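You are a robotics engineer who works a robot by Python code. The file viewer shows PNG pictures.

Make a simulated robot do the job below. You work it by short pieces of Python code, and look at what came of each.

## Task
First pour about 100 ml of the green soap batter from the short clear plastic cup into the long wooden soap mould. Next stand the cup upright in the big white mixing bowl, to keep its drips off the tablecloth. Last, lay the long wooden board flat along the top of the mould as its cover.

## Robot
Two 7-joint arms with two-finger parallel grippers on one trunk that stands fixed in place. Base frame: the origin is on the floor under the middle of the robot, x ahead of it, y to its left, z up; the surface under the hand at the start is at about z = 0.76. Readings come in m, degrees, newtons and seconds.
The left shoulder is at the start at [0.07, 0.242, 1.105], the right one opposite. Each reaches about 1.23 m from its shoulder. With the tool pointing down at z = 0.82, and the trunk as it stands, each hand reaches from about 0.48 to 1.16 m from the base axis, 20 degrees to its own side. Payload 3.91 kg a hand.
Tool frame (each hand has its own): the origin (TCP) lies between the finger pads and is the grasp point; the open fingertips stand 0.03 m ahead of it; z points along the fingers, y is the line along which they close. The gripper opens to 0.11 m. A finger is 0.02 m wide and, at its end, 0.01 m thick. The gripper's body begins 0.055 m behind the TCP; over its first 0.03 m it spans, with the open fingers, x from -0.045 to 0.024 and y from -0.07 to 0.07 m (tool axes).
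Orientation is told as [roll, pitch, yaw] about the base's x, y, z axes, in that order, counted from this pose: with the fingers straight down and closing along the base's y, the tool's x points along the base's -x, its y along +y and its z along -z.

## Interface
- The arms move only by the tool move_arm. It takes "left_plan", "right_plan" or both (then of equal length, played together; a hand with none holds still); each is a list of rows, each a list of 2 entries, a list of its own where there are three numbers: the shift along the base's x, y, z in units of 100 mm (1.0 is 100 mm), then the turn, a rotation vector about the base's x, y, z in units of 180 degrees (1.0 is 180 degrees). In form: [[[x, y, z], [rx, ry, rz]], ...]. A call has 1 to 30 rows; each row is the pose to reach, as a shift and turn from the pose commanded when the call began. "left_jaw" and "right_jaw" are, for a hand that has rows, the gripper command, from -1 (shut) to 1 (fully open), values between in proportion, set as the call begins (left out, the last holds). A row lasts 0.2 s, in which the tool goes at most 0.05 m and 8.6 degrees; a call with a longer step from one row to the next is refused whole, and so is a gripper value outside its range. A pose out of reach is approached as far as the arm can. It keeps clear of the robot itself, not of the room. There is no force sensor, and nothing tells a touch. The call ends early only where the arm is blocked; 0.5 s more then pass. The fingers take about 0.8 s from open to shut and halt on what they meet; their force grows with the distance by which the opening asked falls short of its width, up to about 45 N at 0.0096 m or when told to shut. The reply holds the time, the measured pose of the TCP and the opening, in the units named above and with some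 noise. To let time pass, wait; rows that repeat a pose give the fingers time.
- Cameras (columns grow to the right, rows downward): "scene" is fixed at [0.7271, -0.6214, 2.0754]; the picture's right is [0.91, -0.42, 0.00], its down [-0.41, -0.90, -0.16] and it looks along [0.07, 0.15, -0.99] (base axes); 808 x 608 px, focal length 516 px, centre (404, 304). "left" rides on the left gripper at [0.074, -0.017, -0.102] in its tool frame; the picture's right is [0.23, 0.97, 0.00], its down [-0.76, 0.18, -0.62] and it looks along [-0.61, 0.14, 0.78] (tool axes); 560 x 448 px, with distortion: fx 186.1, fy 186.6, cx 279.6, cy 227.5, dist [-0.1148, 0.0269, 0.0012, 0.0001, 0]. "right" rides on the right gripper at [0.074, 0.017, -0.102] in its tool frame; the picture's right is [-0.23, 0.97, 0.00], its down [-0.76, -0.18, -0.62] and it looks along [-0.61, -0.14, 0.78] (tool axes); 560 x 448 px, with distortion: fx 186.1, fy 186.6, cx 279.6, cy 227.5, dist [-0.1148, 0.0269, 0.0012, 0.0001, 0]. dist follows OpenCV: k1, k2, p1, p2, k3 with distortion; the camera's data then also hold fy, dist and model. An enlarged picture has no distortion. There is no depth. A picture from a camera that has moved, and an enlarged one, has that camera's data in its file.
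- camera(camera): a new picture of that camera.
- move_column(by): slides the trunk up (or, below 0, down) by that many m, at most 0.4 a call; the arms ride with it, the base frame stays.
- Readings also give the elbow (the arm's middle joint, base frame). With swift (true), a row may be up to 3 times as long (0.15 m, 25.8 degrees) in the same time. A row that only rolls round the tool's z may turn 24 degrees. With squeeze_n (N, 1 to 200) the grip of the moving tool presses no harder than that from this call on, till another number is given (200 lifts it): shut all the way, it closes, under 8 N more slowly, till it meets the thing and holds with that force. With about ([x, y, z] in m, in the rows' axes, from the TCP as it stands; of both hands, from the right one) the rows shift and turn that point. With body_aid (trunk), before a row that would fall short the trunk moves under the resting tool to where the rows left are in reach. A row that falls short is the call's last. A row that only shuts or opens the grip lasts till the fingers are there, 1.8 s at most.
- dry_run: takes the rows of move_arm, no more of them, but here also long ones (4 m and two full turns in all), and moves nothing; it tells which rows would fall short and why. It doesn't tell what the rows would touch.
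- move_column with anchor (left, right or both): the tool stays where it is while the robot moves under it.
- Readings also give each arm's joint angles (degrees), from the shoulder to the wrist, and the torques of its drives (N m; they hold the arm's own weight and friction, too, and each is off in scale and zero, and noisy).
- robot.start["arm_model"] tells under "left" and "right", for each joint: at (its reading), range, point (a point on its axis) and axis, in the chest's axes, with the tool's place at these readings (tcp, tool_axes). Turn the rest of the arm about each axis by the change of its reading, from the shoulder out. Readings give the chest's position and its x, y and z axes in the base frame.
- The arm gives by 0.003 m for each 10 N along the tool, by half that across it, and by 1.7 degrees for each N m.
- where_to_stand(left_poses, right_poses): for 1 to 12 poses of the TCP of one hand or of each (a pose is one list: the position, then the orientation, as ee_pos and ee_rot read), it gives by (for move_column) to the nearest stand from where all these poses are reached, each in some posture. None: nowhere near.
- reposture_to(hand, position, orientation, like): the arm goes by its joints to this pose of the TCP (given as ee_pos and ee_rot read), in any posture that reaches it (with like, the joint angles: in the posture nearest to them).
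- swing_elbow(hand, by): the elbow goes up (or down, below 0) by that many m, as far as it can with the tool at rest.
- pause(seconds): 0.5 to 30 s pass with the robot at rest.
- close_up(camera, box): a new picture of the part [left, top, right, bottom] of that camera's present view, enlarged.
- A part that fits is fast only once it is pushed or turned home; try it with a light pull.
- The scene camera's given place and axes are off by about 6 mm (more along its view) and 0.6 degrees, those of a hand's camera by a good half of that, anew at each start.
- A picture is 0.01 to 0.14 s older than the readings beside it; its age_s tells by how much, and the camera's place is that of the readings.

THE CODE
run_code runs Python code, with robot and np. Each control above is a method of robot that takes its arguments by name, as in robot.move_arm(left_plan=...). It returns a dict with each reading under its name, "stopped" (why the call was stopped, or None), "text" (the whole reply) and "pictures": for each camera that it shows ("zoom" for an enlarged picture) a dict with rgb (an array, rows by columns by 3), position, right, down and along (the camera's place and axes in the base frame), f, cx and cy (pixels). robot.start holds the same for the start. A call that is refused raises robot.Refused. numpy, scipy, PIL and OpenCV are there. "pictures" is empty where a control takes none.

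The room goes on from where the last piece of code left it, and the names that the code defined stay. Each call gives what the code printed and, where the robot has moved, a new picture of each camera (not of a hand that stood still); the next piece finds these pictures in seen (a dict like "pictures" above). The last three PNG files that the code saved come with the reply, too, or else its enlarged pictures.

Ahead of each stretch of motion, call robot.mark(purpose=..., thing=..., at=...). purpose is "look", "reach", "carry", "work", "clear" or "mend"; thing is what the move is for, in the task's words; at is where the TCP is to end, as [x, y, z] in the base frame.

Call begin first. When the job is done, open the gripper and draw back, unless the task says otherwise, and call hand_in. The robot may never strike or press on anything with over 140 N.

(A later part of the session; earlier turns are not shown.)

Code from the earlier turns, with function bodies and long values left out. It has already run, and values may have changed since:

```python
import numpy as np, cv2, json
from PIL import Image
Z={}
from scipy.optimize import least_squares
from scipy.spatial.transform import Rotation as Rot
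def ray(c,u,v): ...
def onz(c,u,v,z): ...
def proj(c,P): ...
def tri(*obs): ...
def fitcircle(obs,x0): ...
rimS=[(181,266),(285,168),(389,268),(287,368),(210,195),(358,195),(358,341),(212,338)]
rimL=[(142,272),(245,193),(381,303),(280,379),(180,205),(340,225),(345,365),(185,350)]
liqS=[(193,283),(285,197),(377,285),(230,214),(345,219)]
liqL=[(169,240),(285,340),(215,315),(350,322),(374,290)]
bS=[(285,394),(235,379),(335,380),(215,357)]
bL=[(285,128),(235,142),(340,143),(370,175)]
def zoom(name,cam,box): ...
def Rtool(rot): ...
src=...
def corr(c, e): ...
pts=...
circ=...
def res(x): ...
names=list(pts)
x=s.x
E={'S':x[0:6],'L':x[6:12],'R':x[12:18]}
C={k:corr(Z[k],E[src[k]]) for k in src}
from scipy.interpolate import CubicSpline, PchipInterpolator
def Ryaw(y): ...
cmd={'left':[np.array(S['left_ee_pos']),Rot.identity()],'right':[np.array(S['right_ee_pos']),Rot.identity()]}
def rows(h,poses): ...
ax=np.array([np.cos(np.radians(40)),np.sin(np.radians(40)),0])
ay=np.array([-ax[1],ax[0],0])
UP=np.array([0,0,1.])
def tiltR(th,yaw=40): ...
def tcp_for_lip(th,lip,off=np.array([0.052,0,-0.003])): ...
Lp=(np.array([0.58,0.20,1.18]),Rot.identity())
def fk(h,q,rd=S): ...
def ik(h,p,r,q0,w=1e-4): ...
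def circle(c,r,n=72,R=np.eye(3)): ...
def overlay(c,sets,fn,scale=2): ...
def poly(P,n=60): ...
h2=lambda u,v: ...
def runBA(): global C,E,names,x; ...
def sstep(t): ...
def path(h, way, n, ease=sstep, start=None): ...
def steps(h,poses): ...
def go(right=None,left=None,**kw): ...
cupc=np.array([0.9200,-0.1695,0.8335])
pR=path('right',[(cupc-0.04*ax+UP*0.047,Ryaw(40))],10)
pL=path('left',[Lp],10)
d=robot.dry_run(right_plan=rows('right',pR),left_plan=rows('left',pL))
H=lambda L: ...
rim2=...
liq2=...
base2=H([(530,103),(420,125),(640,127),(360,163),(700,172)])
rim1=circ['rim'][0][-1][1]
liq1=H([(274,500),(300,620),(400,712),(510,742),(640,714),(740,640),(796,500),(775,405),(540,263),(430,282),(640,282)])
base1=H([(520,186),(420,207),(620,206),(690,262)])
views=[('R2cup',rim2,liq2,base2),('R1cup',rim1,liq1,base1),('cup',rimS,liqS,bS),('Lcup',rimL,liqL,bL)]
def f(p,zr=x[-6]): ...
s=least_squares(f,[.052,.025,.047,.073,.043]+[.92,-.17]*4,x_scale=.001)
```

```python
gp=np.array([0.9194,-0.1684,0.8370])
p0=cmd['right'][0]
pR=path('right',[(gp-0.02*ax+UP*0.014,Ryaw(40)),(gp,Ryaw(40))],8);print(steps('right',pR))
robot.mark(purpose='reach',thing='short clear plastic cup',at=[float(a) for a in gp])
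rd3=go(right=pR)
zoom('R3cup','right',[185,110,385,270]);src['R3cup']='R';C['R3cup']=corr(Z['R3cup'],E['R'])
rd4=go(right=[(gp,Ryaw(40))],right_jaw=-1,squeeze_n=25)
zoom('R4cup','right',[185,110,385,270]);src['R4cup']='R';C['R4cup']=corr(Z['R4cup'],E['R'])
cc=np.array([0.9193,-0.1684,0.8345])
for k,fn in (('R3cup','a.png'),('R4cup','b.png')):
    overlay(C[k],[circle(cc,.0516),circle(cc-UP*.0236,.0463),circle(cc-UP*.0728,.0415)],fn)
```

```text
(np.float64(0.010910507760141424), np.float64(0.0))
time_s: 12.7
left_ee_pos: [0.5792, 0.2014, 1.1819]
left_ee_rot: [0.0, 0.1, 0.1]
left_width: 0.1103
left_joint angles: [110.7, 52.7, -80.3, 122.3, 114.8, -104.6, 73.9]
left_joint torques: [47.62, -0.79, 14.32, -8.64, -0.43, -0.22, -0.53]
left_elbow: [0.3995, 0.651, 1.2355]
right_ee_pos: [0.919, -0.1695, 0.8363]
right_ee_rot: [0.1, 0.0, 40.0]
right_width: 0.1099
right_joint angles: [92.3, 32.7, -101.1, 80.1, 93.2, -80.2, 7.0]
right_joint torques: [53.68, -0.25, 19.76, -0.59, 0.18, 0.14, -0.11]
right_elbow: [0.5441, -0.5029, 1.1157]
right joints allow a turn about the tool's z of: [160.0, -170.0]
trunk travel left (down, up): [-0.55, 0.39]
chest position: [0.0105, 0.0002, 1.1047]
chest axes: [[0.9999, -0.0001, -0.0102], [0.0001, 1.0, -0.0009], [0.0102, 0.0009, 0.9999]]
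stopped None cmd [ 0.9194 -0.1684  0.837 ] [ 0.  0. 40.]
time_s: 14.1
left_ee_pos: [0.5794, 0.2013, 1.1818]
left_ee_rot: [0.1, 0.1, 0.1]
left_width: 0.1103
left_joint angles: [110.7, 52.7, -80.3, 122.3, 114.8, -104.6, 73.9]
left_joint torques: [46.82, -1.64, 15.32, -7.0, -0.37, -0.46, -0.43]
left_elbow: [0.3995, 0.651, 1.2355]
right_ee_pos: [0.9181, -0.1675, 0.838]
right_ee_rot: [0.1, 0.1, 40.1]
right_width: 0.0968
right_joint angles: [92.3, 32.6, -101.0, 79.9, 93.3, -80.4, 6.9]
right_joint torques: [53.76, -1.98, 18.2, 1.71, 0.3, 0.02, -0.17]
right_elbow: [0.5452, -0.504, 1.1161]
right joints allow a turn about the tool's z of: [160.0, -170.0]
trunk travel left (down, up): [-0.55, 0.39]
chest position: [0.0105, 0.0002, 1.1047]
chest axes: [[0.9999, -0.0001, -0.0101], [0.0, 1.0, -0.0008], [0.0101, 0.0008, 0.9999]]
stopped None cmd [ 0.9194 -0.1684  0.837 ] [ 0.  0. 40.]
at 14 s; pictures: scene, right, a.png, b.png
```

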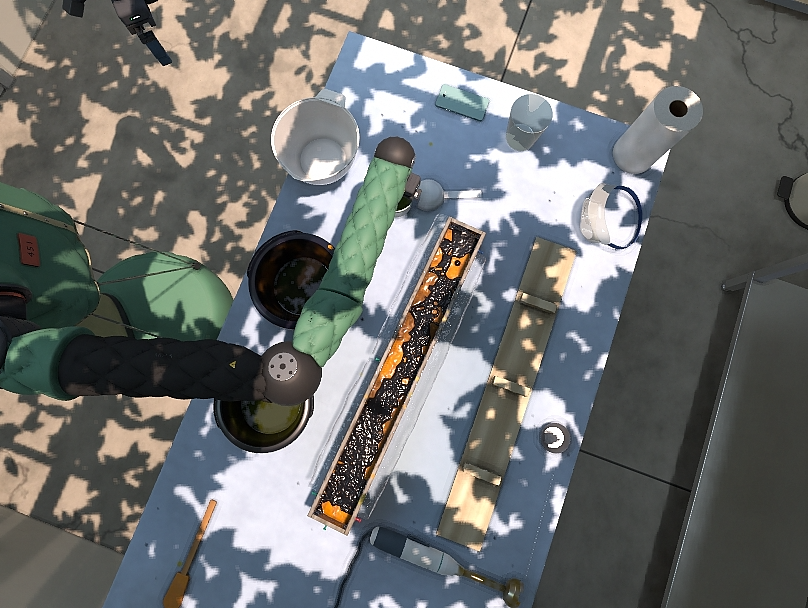

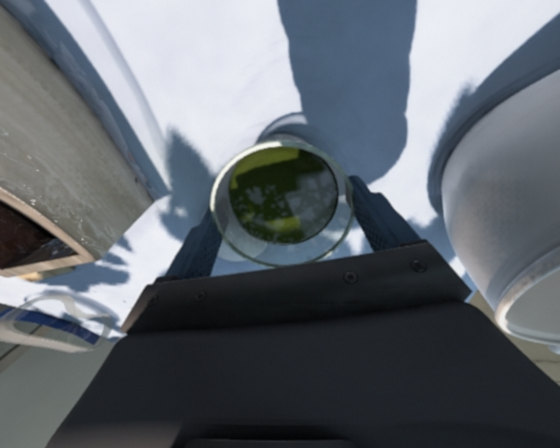

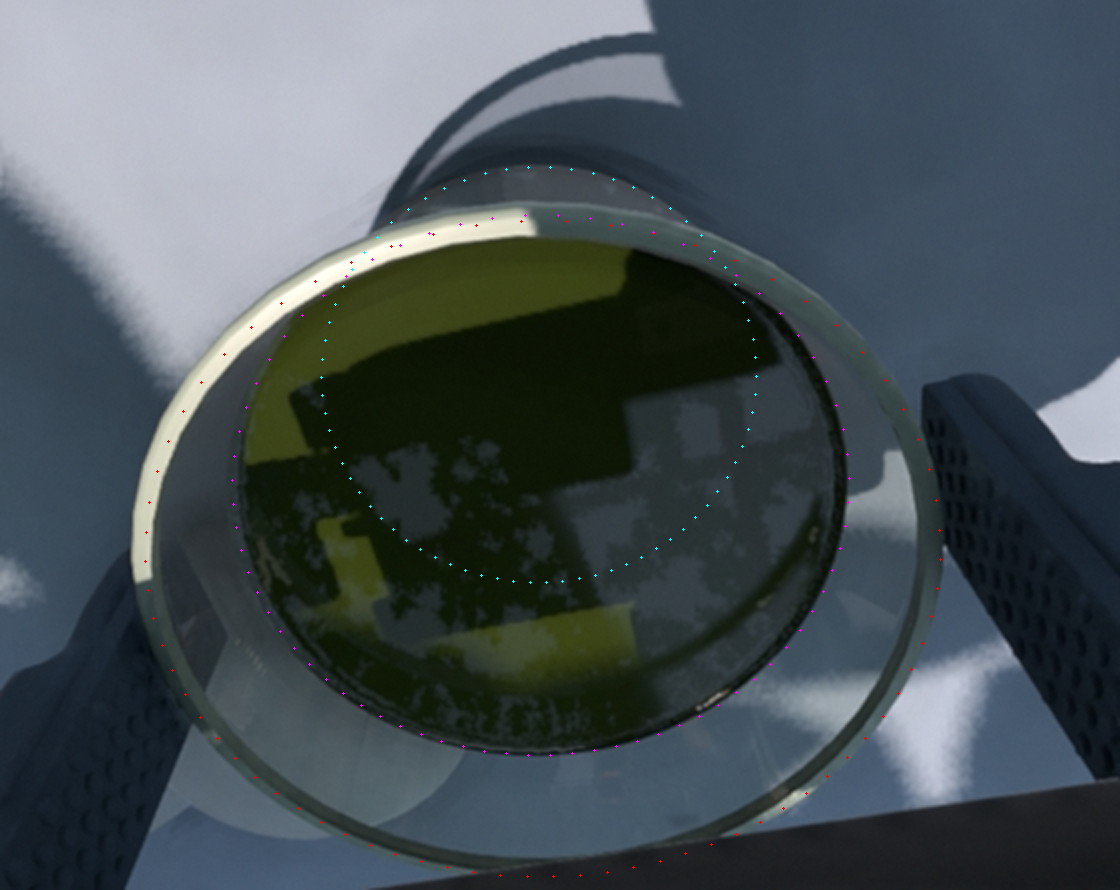

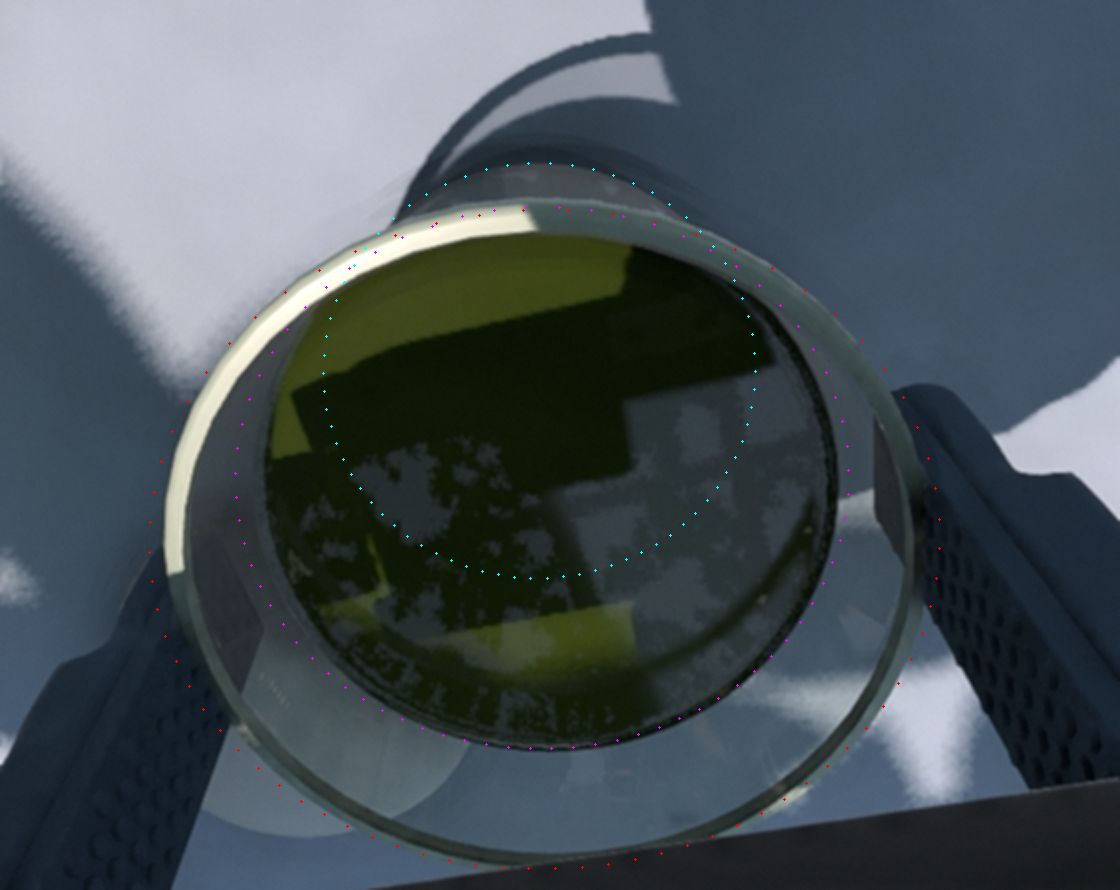

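```python
M=np.array([onz(C['bot'],27,353,.8545),onz(C['bot'],174,426,.8545),onz(C['top'],296,148,.8545),onz(C['top'],131,75,.8545)])
mc=M.mean(0);d=M[3]+M[2]-M[0]-M[1];myaw=np.degrees(np.arctan2(d[1],d[0]));print(M,mc,myaw,np.linalg.norm(d)/2,np.linalg.norm(M[0]-M[1]),np.linalg.norm(M[2]-M[3]))
# cup model: depth d below the bead's centre line
def rin(d): return 0.0463+(0.0236-d)*0.118
DB=0.0708
def vol(level,th,phi=0):
    # plane through the axis at depth `level`, tilted by th
    d=np.linspace(-0.001,DB,1500);r=rin(d)
    if abs(th)<1e-6: return np.trapezoid(np.pi*r*r*(d>level),d)*1e6
    x0=np.clip((level-d)/np.tan(np.radians(th))/r,-1,1)
    return np.trapezoid(r*r*(np.arccos(x0)-x0*np.sqrt(1-x0*x0)),d)*1e6
def vret(th,head=0): return vol(-0.001-head/np.cos(np.radians(th))+rin(-0.001)*np.tan(np.radians(th)),th)
V0=vol(0.0236,0);print('V0',V0)
for th in range(22,46,2):print(th,round(V0-vret(th),1),round(V0-vret(th,.002),1))
for l in (.036,.038,.04,.042):print(l,V0-vol(l,0))
```

```text
[[ 0.4222 -0.7774  0.8545]
 [ 0.4858 -0.8528  0.8545]
 [ 1.0707 -0.3605  0.8545]
 [ 1.0076 -0.286   0.8545]] [ 0.7466 -0.5692  0.8545] 40.050488568118176 0.7643945532073707 0.09859486149669287 0.09762548761230953
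V0 281.19567287612387
22 -35.3 -50.1
24 -22.0 -36.9
26 -8.4 -23.5
28 5.3 -9.9
30 19.4 4.1
32 33.9 18.4
34 48.7 33.0
36 64.0 48.1
38 79.8 63.7
40 96.0 79.8
42 111.9 96.0
44 127.1 111.7
0.036 80.93568670781866
0.038 93.57390923947202
0.04 105.78213395854286
0.042 118.15658225199118
at 14 s; pictures: none, as the robot has not moved
```

```python
LIP=np.array([0.052,0,0.002])
lipxy=mc+0.25*ax
def pour_pose(th,hgt): return (tcp_for_lip(th,lipxy+UP*hgt,LIP),tiltR(th))
pp=pour_pose(0,0.095);print(pp[0])
dirv=pp[0]-gp;dirv[2]=0
way=[(gp+UP*0.05,Ryaw(40)),(gp+UP*0.105+dirv*0.15,Ryaw(40)),(gp+UP*0.119+dirv*0.5,Ryaw(40)),pp]
pR=[(gp,Ryaw(40))]*2+path('right',way,16);print(steps('right',pR))
print(robot.dry_run(right_plan=rows('right',pR))['text'])
robot.mark(purpose='carry',thing='short clear plastic cup',at=[float(a) for a in pp[0]])
rd5=go(right=pR,right_jaw=-1,squeeze_n=16)
zoom('R5cup','right',[185,110,385,270]);src['R5cup']='R';C['R5cup']=corr(Z['R5cup'],E['R'])
def toolpose(rd,h='right'): return np.array(rd[h+'_ee_pos']),Rtool(rd[h+'_ee_rot'])
p4,R4=toolpose(rd4);ct=R4.T@(cc-p4);print('cup in tool',ct)
p5,R5=toolpose(rd5);c5=p5+R5@ct
overlay(C['R5cup'],[circle(c5,.0516),circle(c5-UP*.0236,.0463),circle(c5-UP*.0728,.0415)],'a.png')
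```

```text
[ 0.9779 -0.3751  0.9515]
(np.float64(0.030241046891331128), np.float64(0.0))
every row is in reach
time_s: 18.8
left_ee_pos: [0.5786, 0.1985, 1.1814]
left_ee_rot: [0.1, 0.1, 0.1]
left_width: 0.1103
left_joint angles: [110.5, 52.8, -80.4, 122.5, 114.6, -104.5, 74.0]
left_joint torques: [46.08, -0.81, 15.66, -7.41, -0.25, -0.37, -0.36]
left_elbow: [0.3989, 0.6505, 1.2396]
right_ee_pos: [0.9777, -0.3753, 0.9517]
right_ee_rot: [0.1, 0.2, 40.1]
right_width: 0.0973
right_joint angles: [97.4, 40.3, -98.4, 67.3, 96.4, -88.6, -13.4]
right_joint torques: [57.74, -3.61, 21.14, -1.78, 0.32, -0.08, -0.02]
right_elbow: [0.503, -0.5647, 1.1562]
right joints allow a turn about the tool's z of: [190.0, -150.0]
trunk travel left (down, up): [-0.55, 0.39]
chest position: [0.0121, -0.0001, 1.1064]
chest axes: [[0.9999, 0.0, -0.0104], [0.0, 1.0, 0.0003], [0.0104, -0.0003, 0.9999]]
stopped None cmd [ 0.9779 -0.3751  0.9515] [ 0.  0. 40.]
cup in tool [-0.0003 -0.0015  0.0035]
at 19 s; pictures: scene, right, a.png
```

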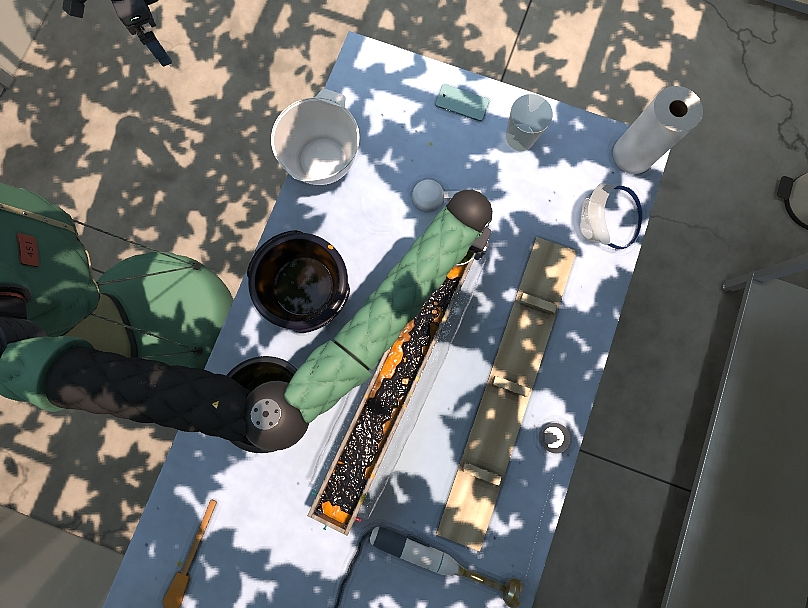

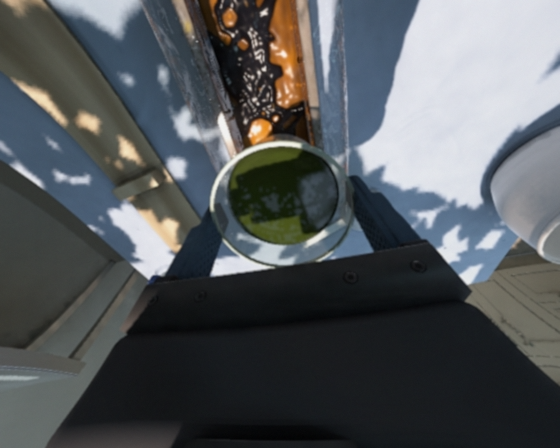

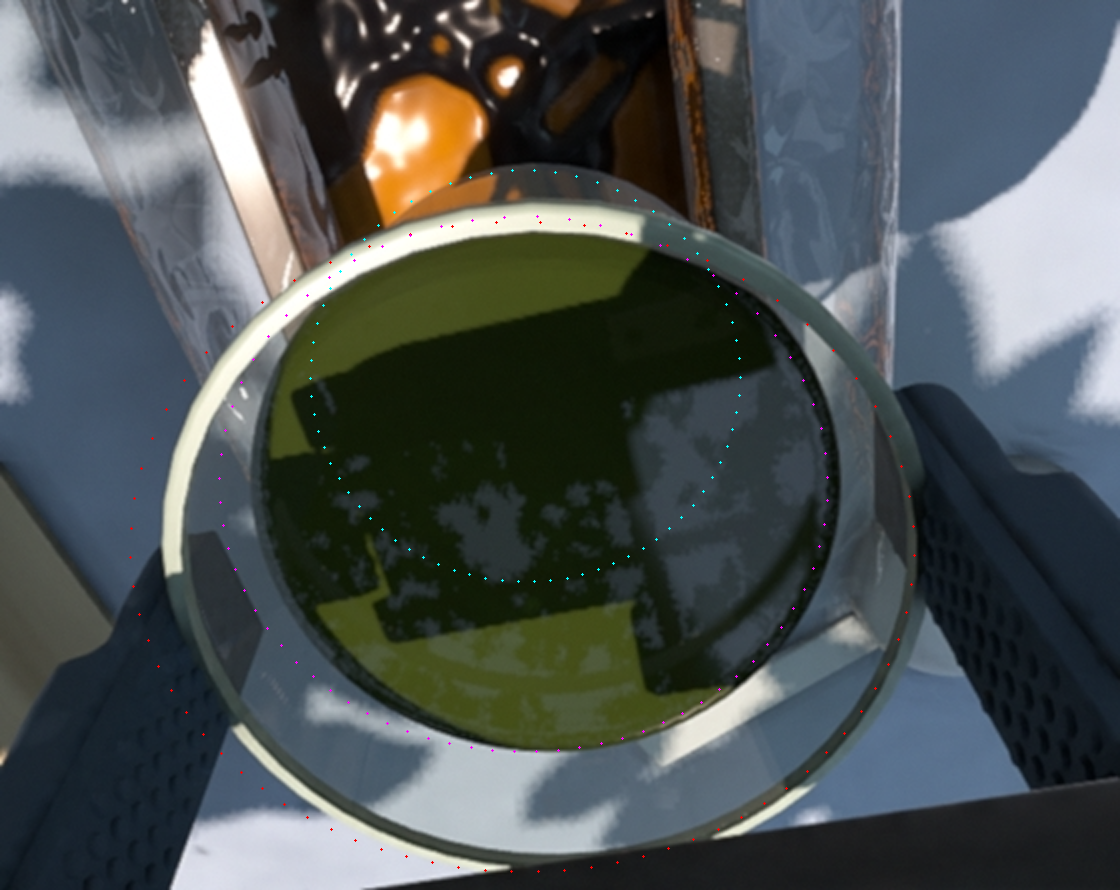

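```python
c=corr(seen['right'],E['R'])
Mi=np.array([mc+a*ax*0.372+b*ay*0.039 for a,b in ((1,1),(1,-1),(-1,-1),(-1,1))])
zoom('R5m','right',[130,0,400,216]);src['R5m']='R';C['R5m']=corr(Z['R5m'],E['R'])
overlay(C['R5m'],[poly(M,150),poly(Mi,150),np.array([lipxy+ax*t-UP*0.04 for t in np.linspace(-.03,0,8)])],'a.png')
print(onz(C['R5cup'],*h2(207,100),.8545)@ay-mc@ay,onz(C['R5cup'],*h2(752,100),.8545)@ay-mc@ay, (c5-mc)@ay)
```

```text
-0.04669973513928993 0.049246441589572365 -0.0014930781431549977
at 19 s; pictures: a.png
```

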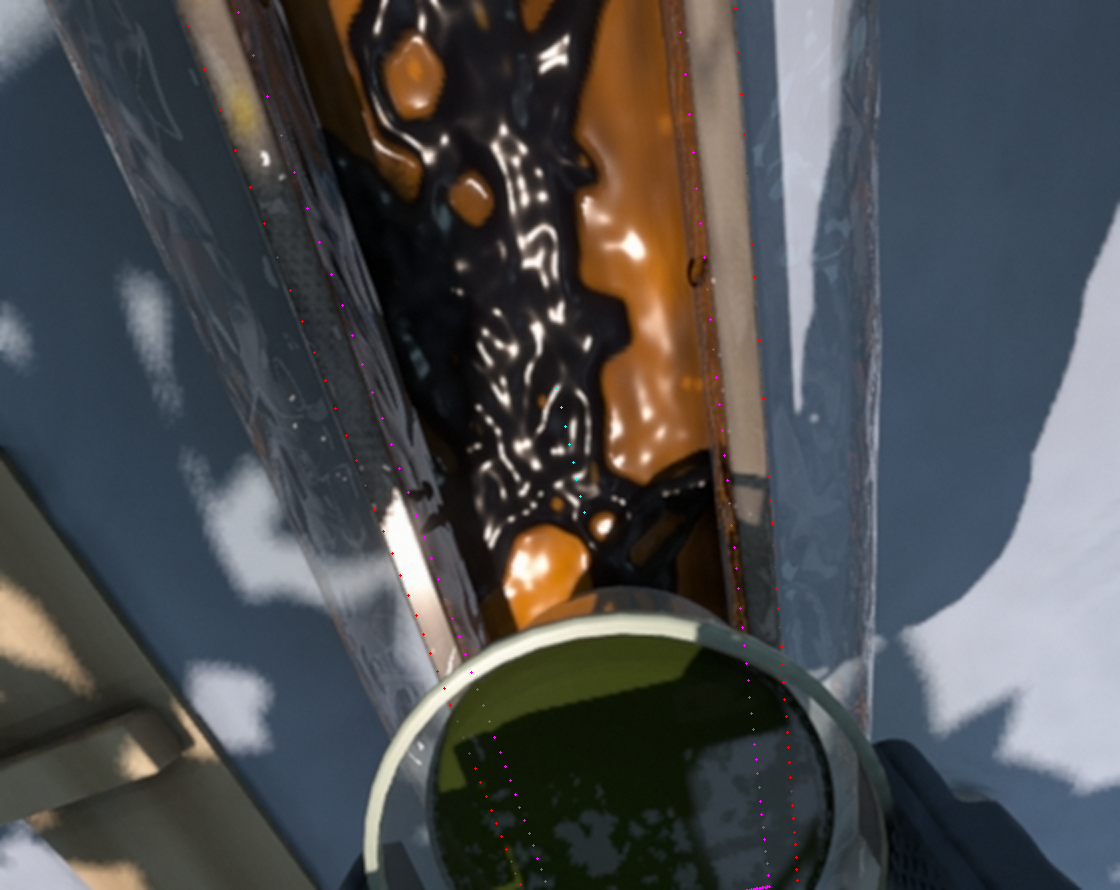

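```python
def hgt(th): return 0.074*np.cos(np.radians(th))-0.0105*np.sin(np.radians(th))+0.011+0.01*max(0,1-th/20)
def PP(th): return pour_pose(th,hgt(th))
ths=[1,3.5,7,11,15,18.5,21.5,24,25.8,27.2]+list(np.linspace(28.3,38,11))+[38]*5
pR=[PP(t) for t in ths];print(len(pR),steps('right',pR))
d=robot.dry_run(right_plan=rows('right',pR));print(d['text'])
robot.mark(purpose='work',thing='green soap batter from the cup into the soap mould',at=[float(a) for a in PP(41)[0]])
rd6=go(right=pR)
zoom('R6cup','right',[185,110,385,270]);src['R6cup']='R';C['R6cup']=corr(Z['R6cup'],E['R'])
overlay(C['R6cup'],[],'a.png')
zoom('R6m','right',[130,0,400,216]);overlay(Z['R6m'],[],'b.png')
```

```text
26 (np.float64(0.001225568803759463), np.float64(3.9999999999999987))
every row is in reach
time_s: 24.1
left_ee_pos: [0.58, 0.2008, 1.1805]
left_ee_rot: [0.2, 0.1, 0.1]
left_width: 0.1103
left_joint angles: [110.4, 52.9, -80.8, 122.7, 114.3, -104.1, 73.9]
left_joint torques: [46.33, -2.15, 14.1, -7.17, -0.18, -0.26, -0.72]
left_elbow: [0.4042, 0.6527, 1.2432]
right_ee_pos: [0.968, -0.3825, 0.9508]
right_ee_rot: [0.2, -38.1, 39.7]
right_width: 0.0972
right_joint angles: [88.6, 54.8, -88.0, 83.3, 97.7, -53.2, -14.2]
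right_joint torques: [49.51, 2.99, 21.4, 0.7, 0.33, 0.97, 0.02]
right_elbow: [0.4116, -0.6635, 1.1041]
right joints allow a turn about the tool's z of: [190.0, -150.0]
trunk travel left (down, up): [-0.55, 0.39]
chest position: [0.0113, -0.0015, 1.1107]
chest axes: [[1.0, 0.0, -0.0096], [0.0, 1.0, 0.001], [0.0096, -0.001, 1.0]]
stopped None cmd [ 0.9686 -0.3829  0.9509] [  0. -38.  40.]
at 25 s; pictures: scene, right, a.png, b.png
```

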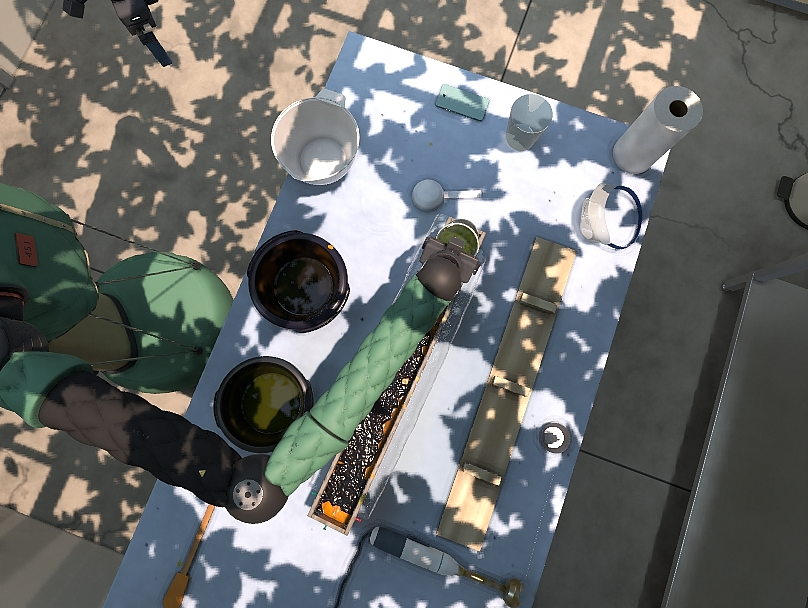

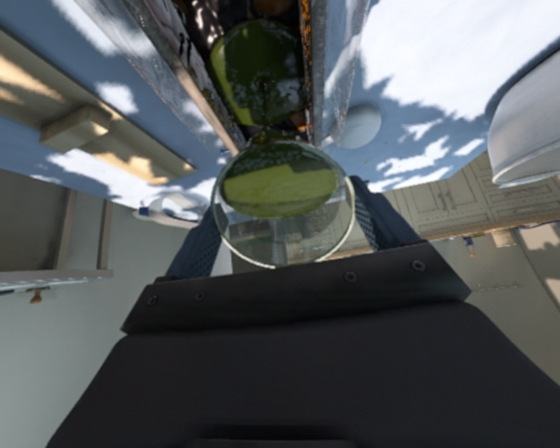

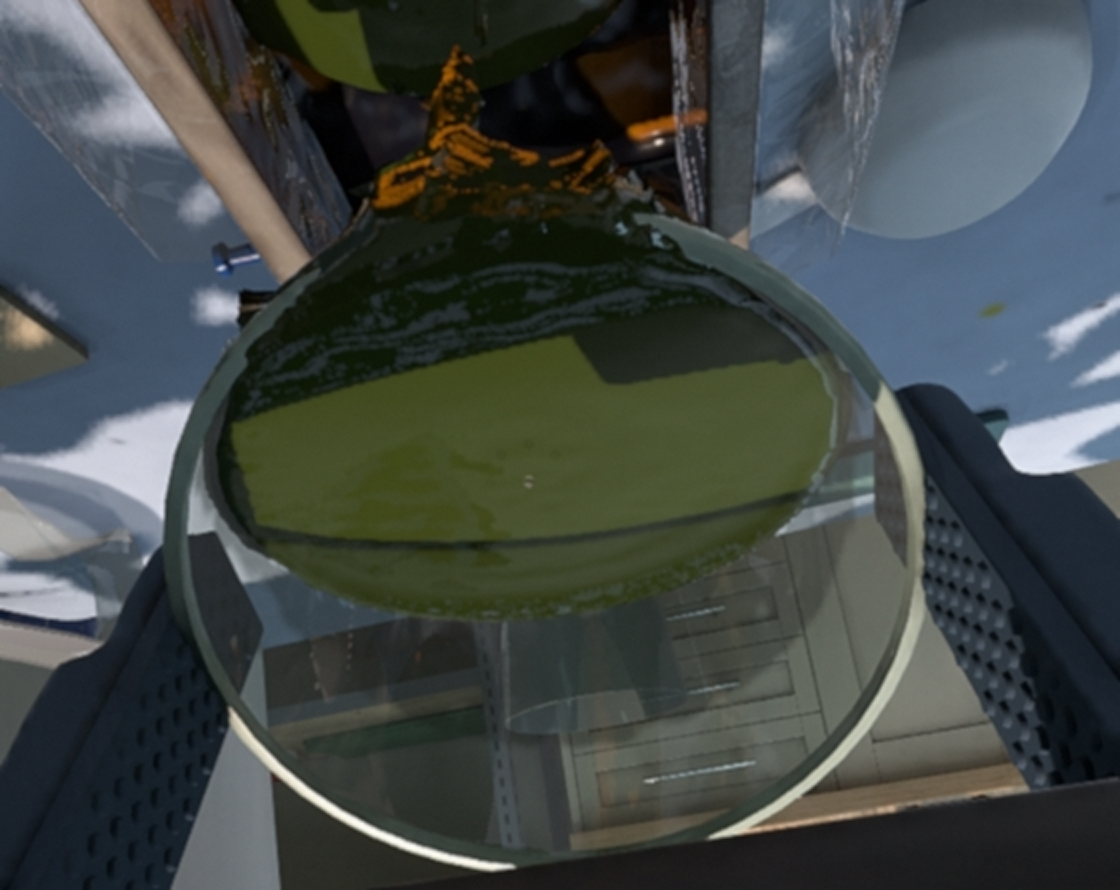

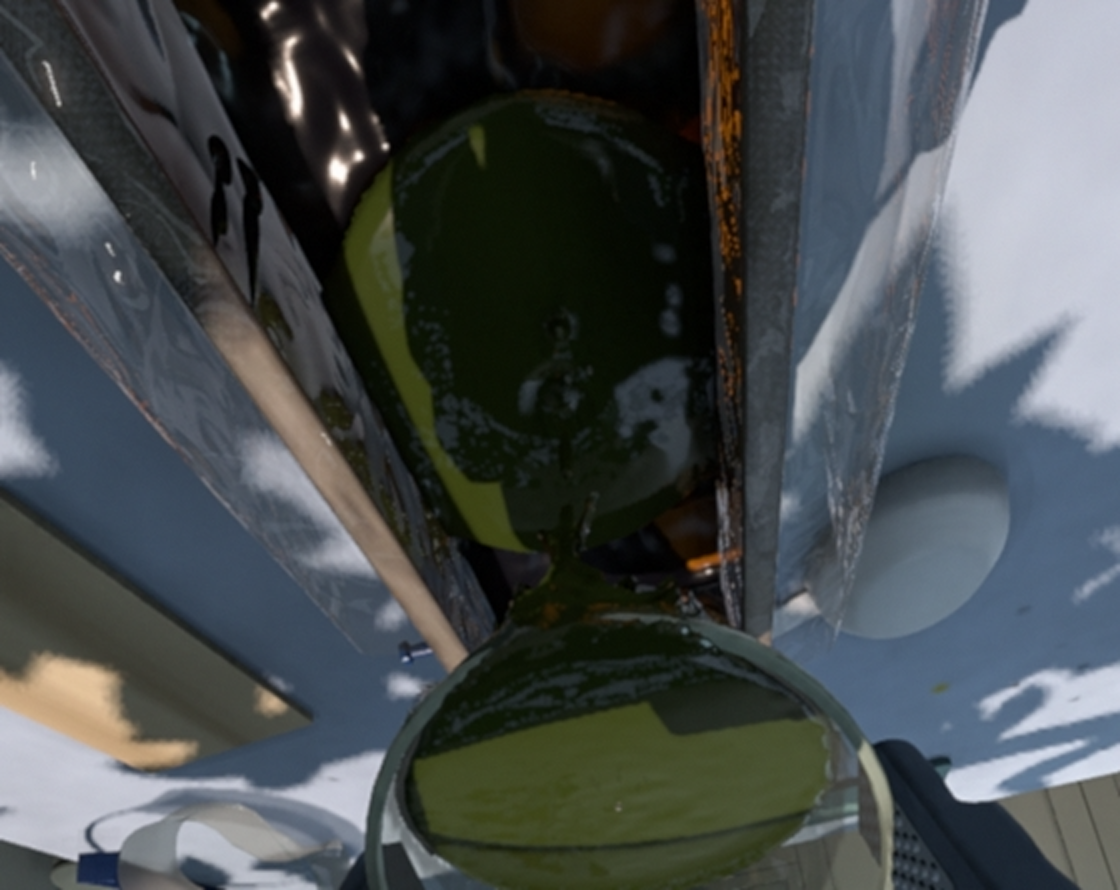

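```python
zoom('R7cup','right',[185,110,385,270]);src['R7cup']='R';C['R7cup']=corr(Z['R7cup'],E['R'])
# cup's place in the tool, from the undented front and back of the rim (upright picture)
def totool(c,rd):
    p,R=toolpose(rd);d=dict(c);d['position']=R.T@(c['position']-p)
    for k in('right','down','along'):d[k]=R.T@c[k]
    return d
T5=totool(C['R5cup'],rd5);T7=totool(C['R7cup'],rd6);T3=totool(C['R3cup'],rd3)
print(T5['position'],T7['position'],T5['along'],T7['along'])
rim3=H([(143,540),(175,410),(260,305),(390,240),(530,220),(680,238),(810,305),(900,410),(930,530),(900,670),(790,790),(680,838),(420,848),(290,790),(185,690)])
liq3=H([(240,480),(262,365),(262,595),(340,690),(440,742),(540,756),(650,738),(760,675),(830,570),(847,470),(820,370)])
def f(p):
    r=[]
    for L,z,rad in ((rim3,p[2],.0516),(liq3,p[2]+p[3],p[4])):
        for u,v in L:
            P=onz(T3,u,v,z);r.append((np.hypot(P[0]-p[0],P[1]-p[1])-rad)*1000)
    return r
s=least_squares(f,[0,0,.003,.0236,.0463],x_scale=.001);print('open grip',s.x,np.std(s.fun));f3=s.x
rim5=H([(470,221),(540,216),(620,222),(470,856),(520,861),(620,856)])
liq5=H([(480,745),(545,751),(610,744)])
def f(p):
    return [(np.hypot(*(onz(T5,u,v,p[1])[:2]-[p[0],0.0]))-.0516)*1000 for u,v in rim5]
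s=least_squares(f,[0,.003],x_scale=.001);print('held',s.x,s.fun);ct=np.array([s.x[0],0,s.x[1]])
def wallhit(T,u,v):
    o,d=ray(T,u,v);o=o-ct
    from scipy.optimize import brentq
    g=lambda t:np.hypot(*(o+t*d)[:2])-rin((o+t*d)[2])
    t0=-(o[:2]@d[:2])/(d[:2]@d[:2]);t=brentq(g,t0,0.5);return o+t*d
for u,v in liq5:print('upright',wallhit(T5,u,v))
th=38.1
for u,v in H([(420,612),(480,619),(540,620),(600,612)]):
    P=wallhit(T7,u,v);lev=P[2]+P[0]*np.tan(np.radians(th));print(P,lev,'poured',V0-vol(lev,th))
overlay(C['R7cup'],[],'a.png')
```

```text
[ 0.0756  0.017  -0.1013] [ 0.0765  0.0131 -0.102 ] [-0.6104 -0.1417  0.7793] [-0.6082 -0.1392  0.7815]
open grip [-0.0007  0.0004  0.0042  0.0204  0.0458] 0.5081062648945589
held [-0.0006  0.0052] [-0.0775 -0.0203  0.1694 -0.3985 -0.177   0.5936]
upright [-0.0422 -0.0195  0.0223]
upright [-0.0458 -0.008   0.0218]
upright [-0.0464  0.0041  0.0214]
[-0.0278 -0.0331  0.0495] 0.02769842074331643 poured 18.778072789695898
[-0.0359 -0.023   0.0549] 0.026731549432345434 poured 12.956302492769794
[-0.0408 -0.0113  0.0575] 0.02554433821945993 poured 5.888279248621473
[-0.0422  0.0014  0.0584] 0.02535518386511279 poured 4.770718895756431
at 28 s; pictures: a.png
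```

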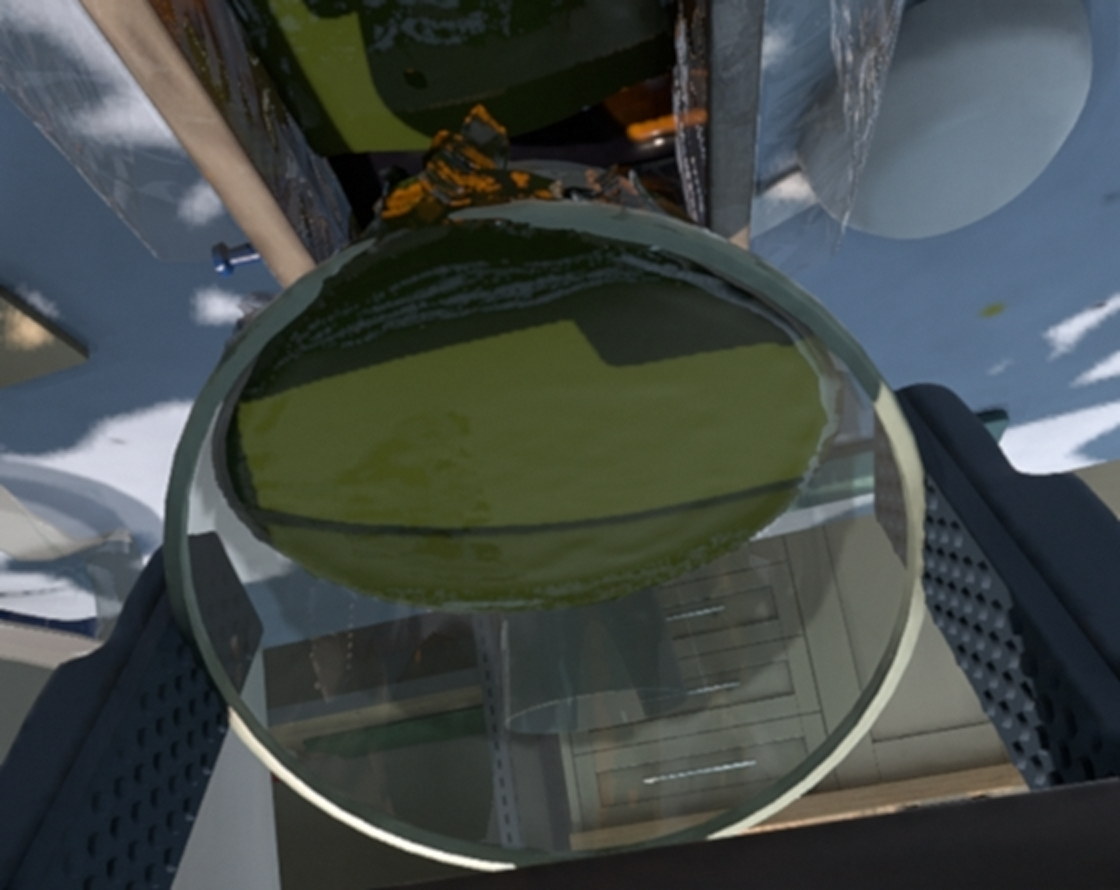

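```python
print(T3['position'],T3['along'],T3['right'],'\n',T5['position'],T5['along'],T5['right'],T5['f'])
def contact(level,th,n=90):
    out=[]
    for a in np.linspace(0,2*np.pi,n,endpoint=False):
        d=level
        for _ in range(30): d=level-rin(d)*np.cos(a)*np.tan(np.radians(th))
        out.append([rin(d)*np.cos(a),rin(d)*np.sin(a),d])
    return np.array(out)+ct
def mirror(P,level,th):
    n=np.array([np.sin(np.radians(th)),0,np.cos(np.radians(th))]);q=ct+[0,0,level]
    return P-2*((P-q)@n)[:,None]*n
def withimg(T,c): d=dict(T);d['rgb']=c['rgb'];return d
zoom('R8cup','right',[185,110,385,270])
l0=-0.001+rin(-.001)*np.tan(np.radians(38.1))
overlay(withimg(T5,Z['R8cup']),[circle(ct,.0516),contact(l0,38.1),contact(l0-.005,38.1),mirror(circle(ct,.0516),l0,38.1),mirror(circle(ct,.0516),l0-.005,38.1)],'a.png')
overlay(withimg(T5,Z['R5cup']),[circle(ct,.0516),contact(.0236,0),contact(.0215,0),circle(ct+[0,0,.0728],.0415)],'b.png')
zoom('Sc','scene',[415,200,505,268]);overlay(Z['Sc'],[],'c.png',1)
```

```text
[ 0.0752  0.0166 -0.1012] [-0.6115 -0.142   0.7784] [-0.2209  0.9753  0.0044] 
 [ 0.0756  0.017  -0.1013] [-0.6104 -0.1417  0.7793] [-0.2224  0.975   0.0032] 480.9
at 32 s; pictures: a.png, b.png, c.png
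```

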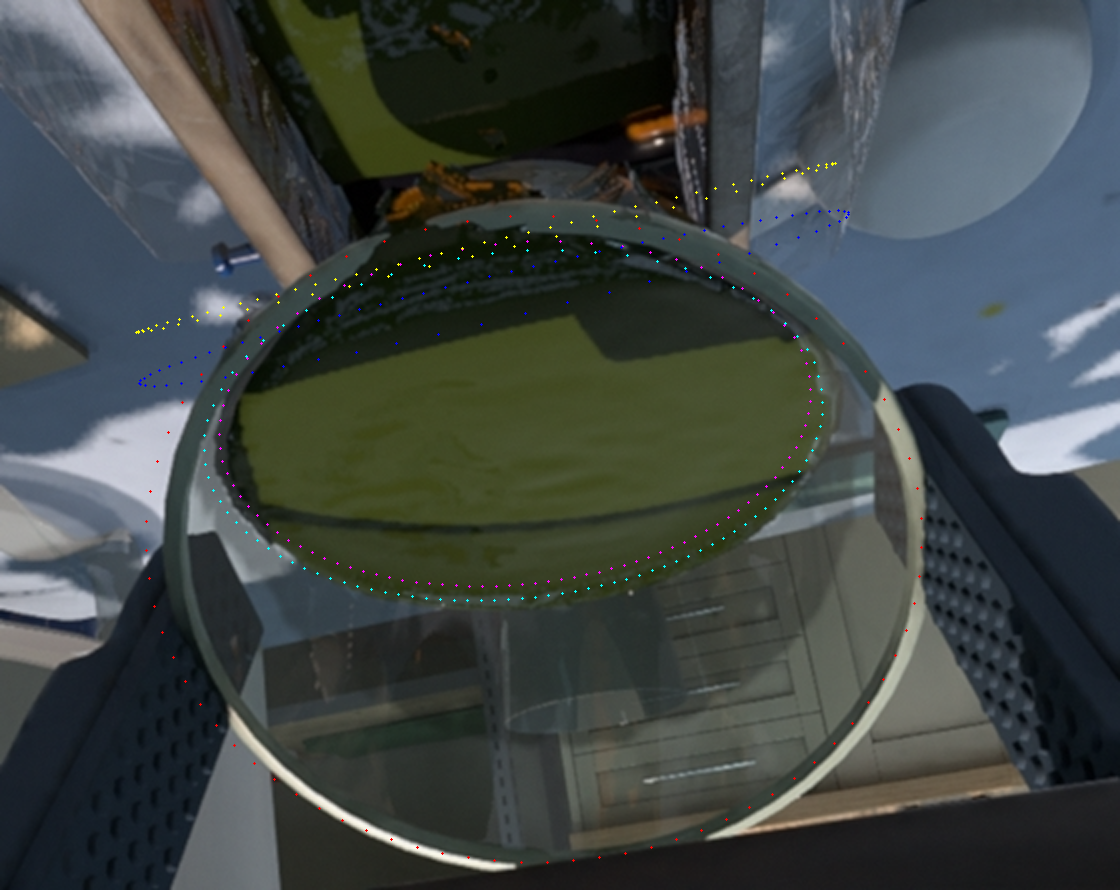

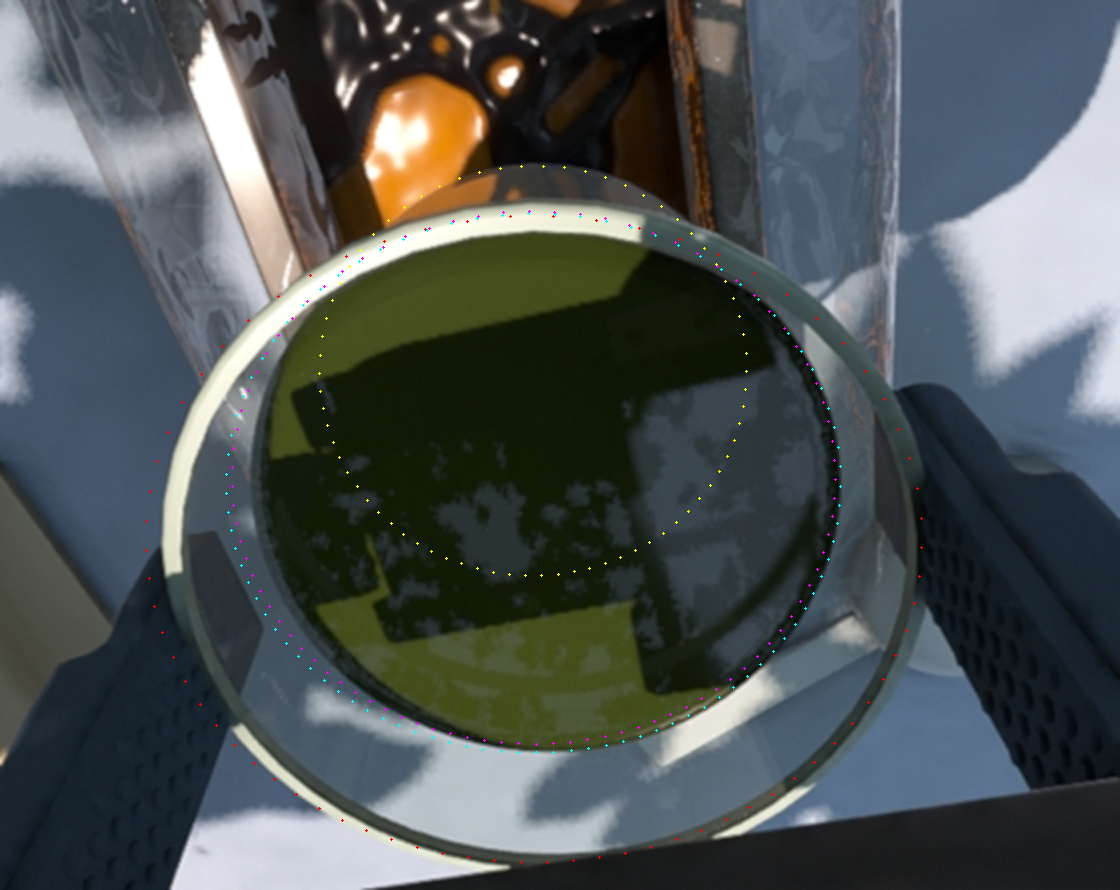

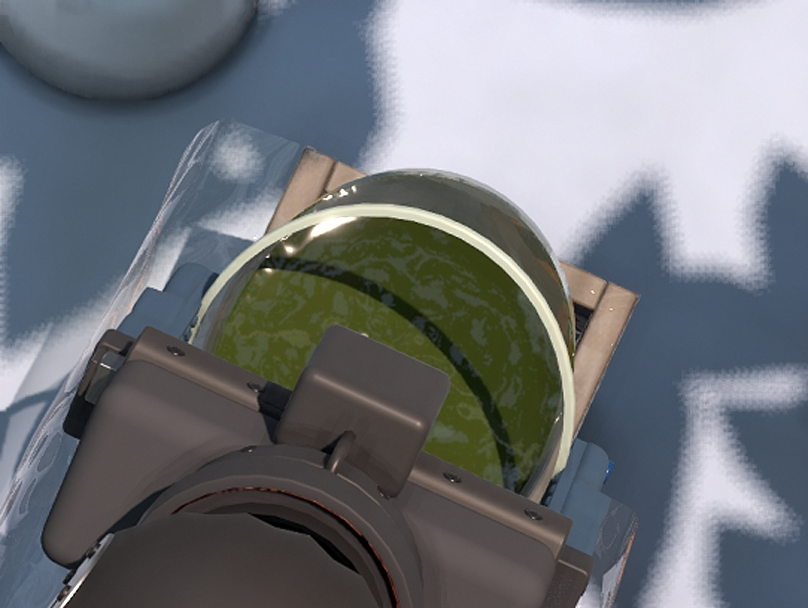

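```python
sh=H([(385,222),(470,135),(560,95),(635,87),(750,115),(840,195),(880,300),(872,400),(845,465)])
Ps=np.array([onz(C['R1cup'],u,v,.7615) for u,v in sh])
s=least_squares(lambda p:np.hypot(Ps[:,0]-p[0],Ps[:,1]-p[1])-p[2],[.9,-.18,.05]);print(s.x,np.std(s.fun))
sun=np.array([s.x[0]-.919,s.x[1]+.1687,.7615-.8345]);sun/=np.linalg.norm(sun);print('sun',sun)
def shadow_pts(T,uv,Rw):
    # Rw: tool axes in the base; gives the points (tool axes, from the rim's centre) where the rays meet the rim's shadow
    from scipy.optimize import brentq
    st=Rw.T@sun;out=[]
    for u,v in uv:
        o,d=ray(T,u,v);o=o-ct
        def g(t):
            P=o+t*d;Q=P-st*P[2]/st[2];return np.hypot(Q[0],Q[1]/0.95)-.0516
        ts=np.linspace(.12,.3,400);G=np.array([g(t) for t in ts]);i=np.where((G[:-1]<0)&(G[1:]>0))[0]
        if len(i): out.append(o+brentq(g,ts[i[-1]],ts[i[-1]+1])*d)
    return np.array(out)
print('upright');print(shadow_pts(T5,H([(690,640),(760,580),(805,510)]),R5))
p6,R6=toolpose(rd6)
P=shadow_pts(T5,H([(270,513),(370,525),(480,529),(600,519),(700,503),(790,483)]),R6);print(P)
lev=P[:,2]+P[:,0]*np.tan(np.radians(38.1));print(lev,[round(V0-vol(l,38.1)) for l in lev],l0)
```

```text
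[ 0.9052 -0.1553  0.0521] 0.0003746463023991587
sun [-0.1834  0.178  -0.9668]
upright
[[-0.0496  0.0223  0.0516]
 [-0.0443  0.0387  0.0607]
 [-0.0375  0.051   0.0735]]
[[ 0.011  -0.0397  0.0251]
 [-0.0001 -0.0284  0.0353]
 [-0.0088 -0.0116  0.0422]
 [-0.0135  0.0095  0.0455]
 [-0.0134  0.0274  0.044 ]
 [-0.0095  0.0422  0.0384]]
[0.0337 0.0353 0.0352 0.0349 0.0335 0.0309] [56, 66, 66, 63, 55, 39] 0.037579923259365156
at 32 s; pictures: none, as the robot has not moved
```

```python
def mirror_level(c,uv,cen,up=False):
    # the rim's mirror image lies at twice the level's depth
    out=[]
    for u,v in uv:
        o,d=ray(c,u,v);o=o-cen
        a=d[:2]@d[:2];b=o[:2]@d[:2];cc_=o[:2]@o[:2]-.0516**2
        t=(-b+np.sqrt(b*b-a*cc_))/a;out.append(abs((o+t*d)[2])/2)
    return np.array(out)
print(mirror_level(T3,H([(620,668),(700,645),(765,600),(800,555)]),f3[:3]))
print(mirror_level(C['R2cup'],H([(540,642),(650,628),(730,590),(790,535)]),np.array([.9193,-.1681,.8345])))
print(mirror_level(C['R1cup'],H([(520,690),(640,672),(700,645),(745,600)]),np.array([.919,-.1687,.8345])))
def enh(c,fn,box=None,sc=3,g=0.5):
    im=c['rgb'].astype(float)/255
    if box: im=im[box[1]:box[3],box[0]:box[2]]
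    im=np.clip(im**g*1.5-0.2,0,1)
    Image.fromarray((cv2.resize(im,None,fx=sc,fy=sc,interpolation=cv2.INTER_CUBIC).clip(0,1)*255).astype(np.uint8)).save(fn)
enh(Z['R3cup'],'a.png',sc=2);enh(Z['R2cup'],'b.png',sc=2)
zoom('R9cup','right',[185,110,385,270]);enh(Z['R9cup'],'c.png',sc=2)
```

```text
[0.0245 0.0229 0.0222 0.0223]
[0.0245 0.0234 0.023  0.0232]
[0.024  0.0222 0.0208 0.0212]
at 35 s; pictures: a.png, b.png, c.png
```

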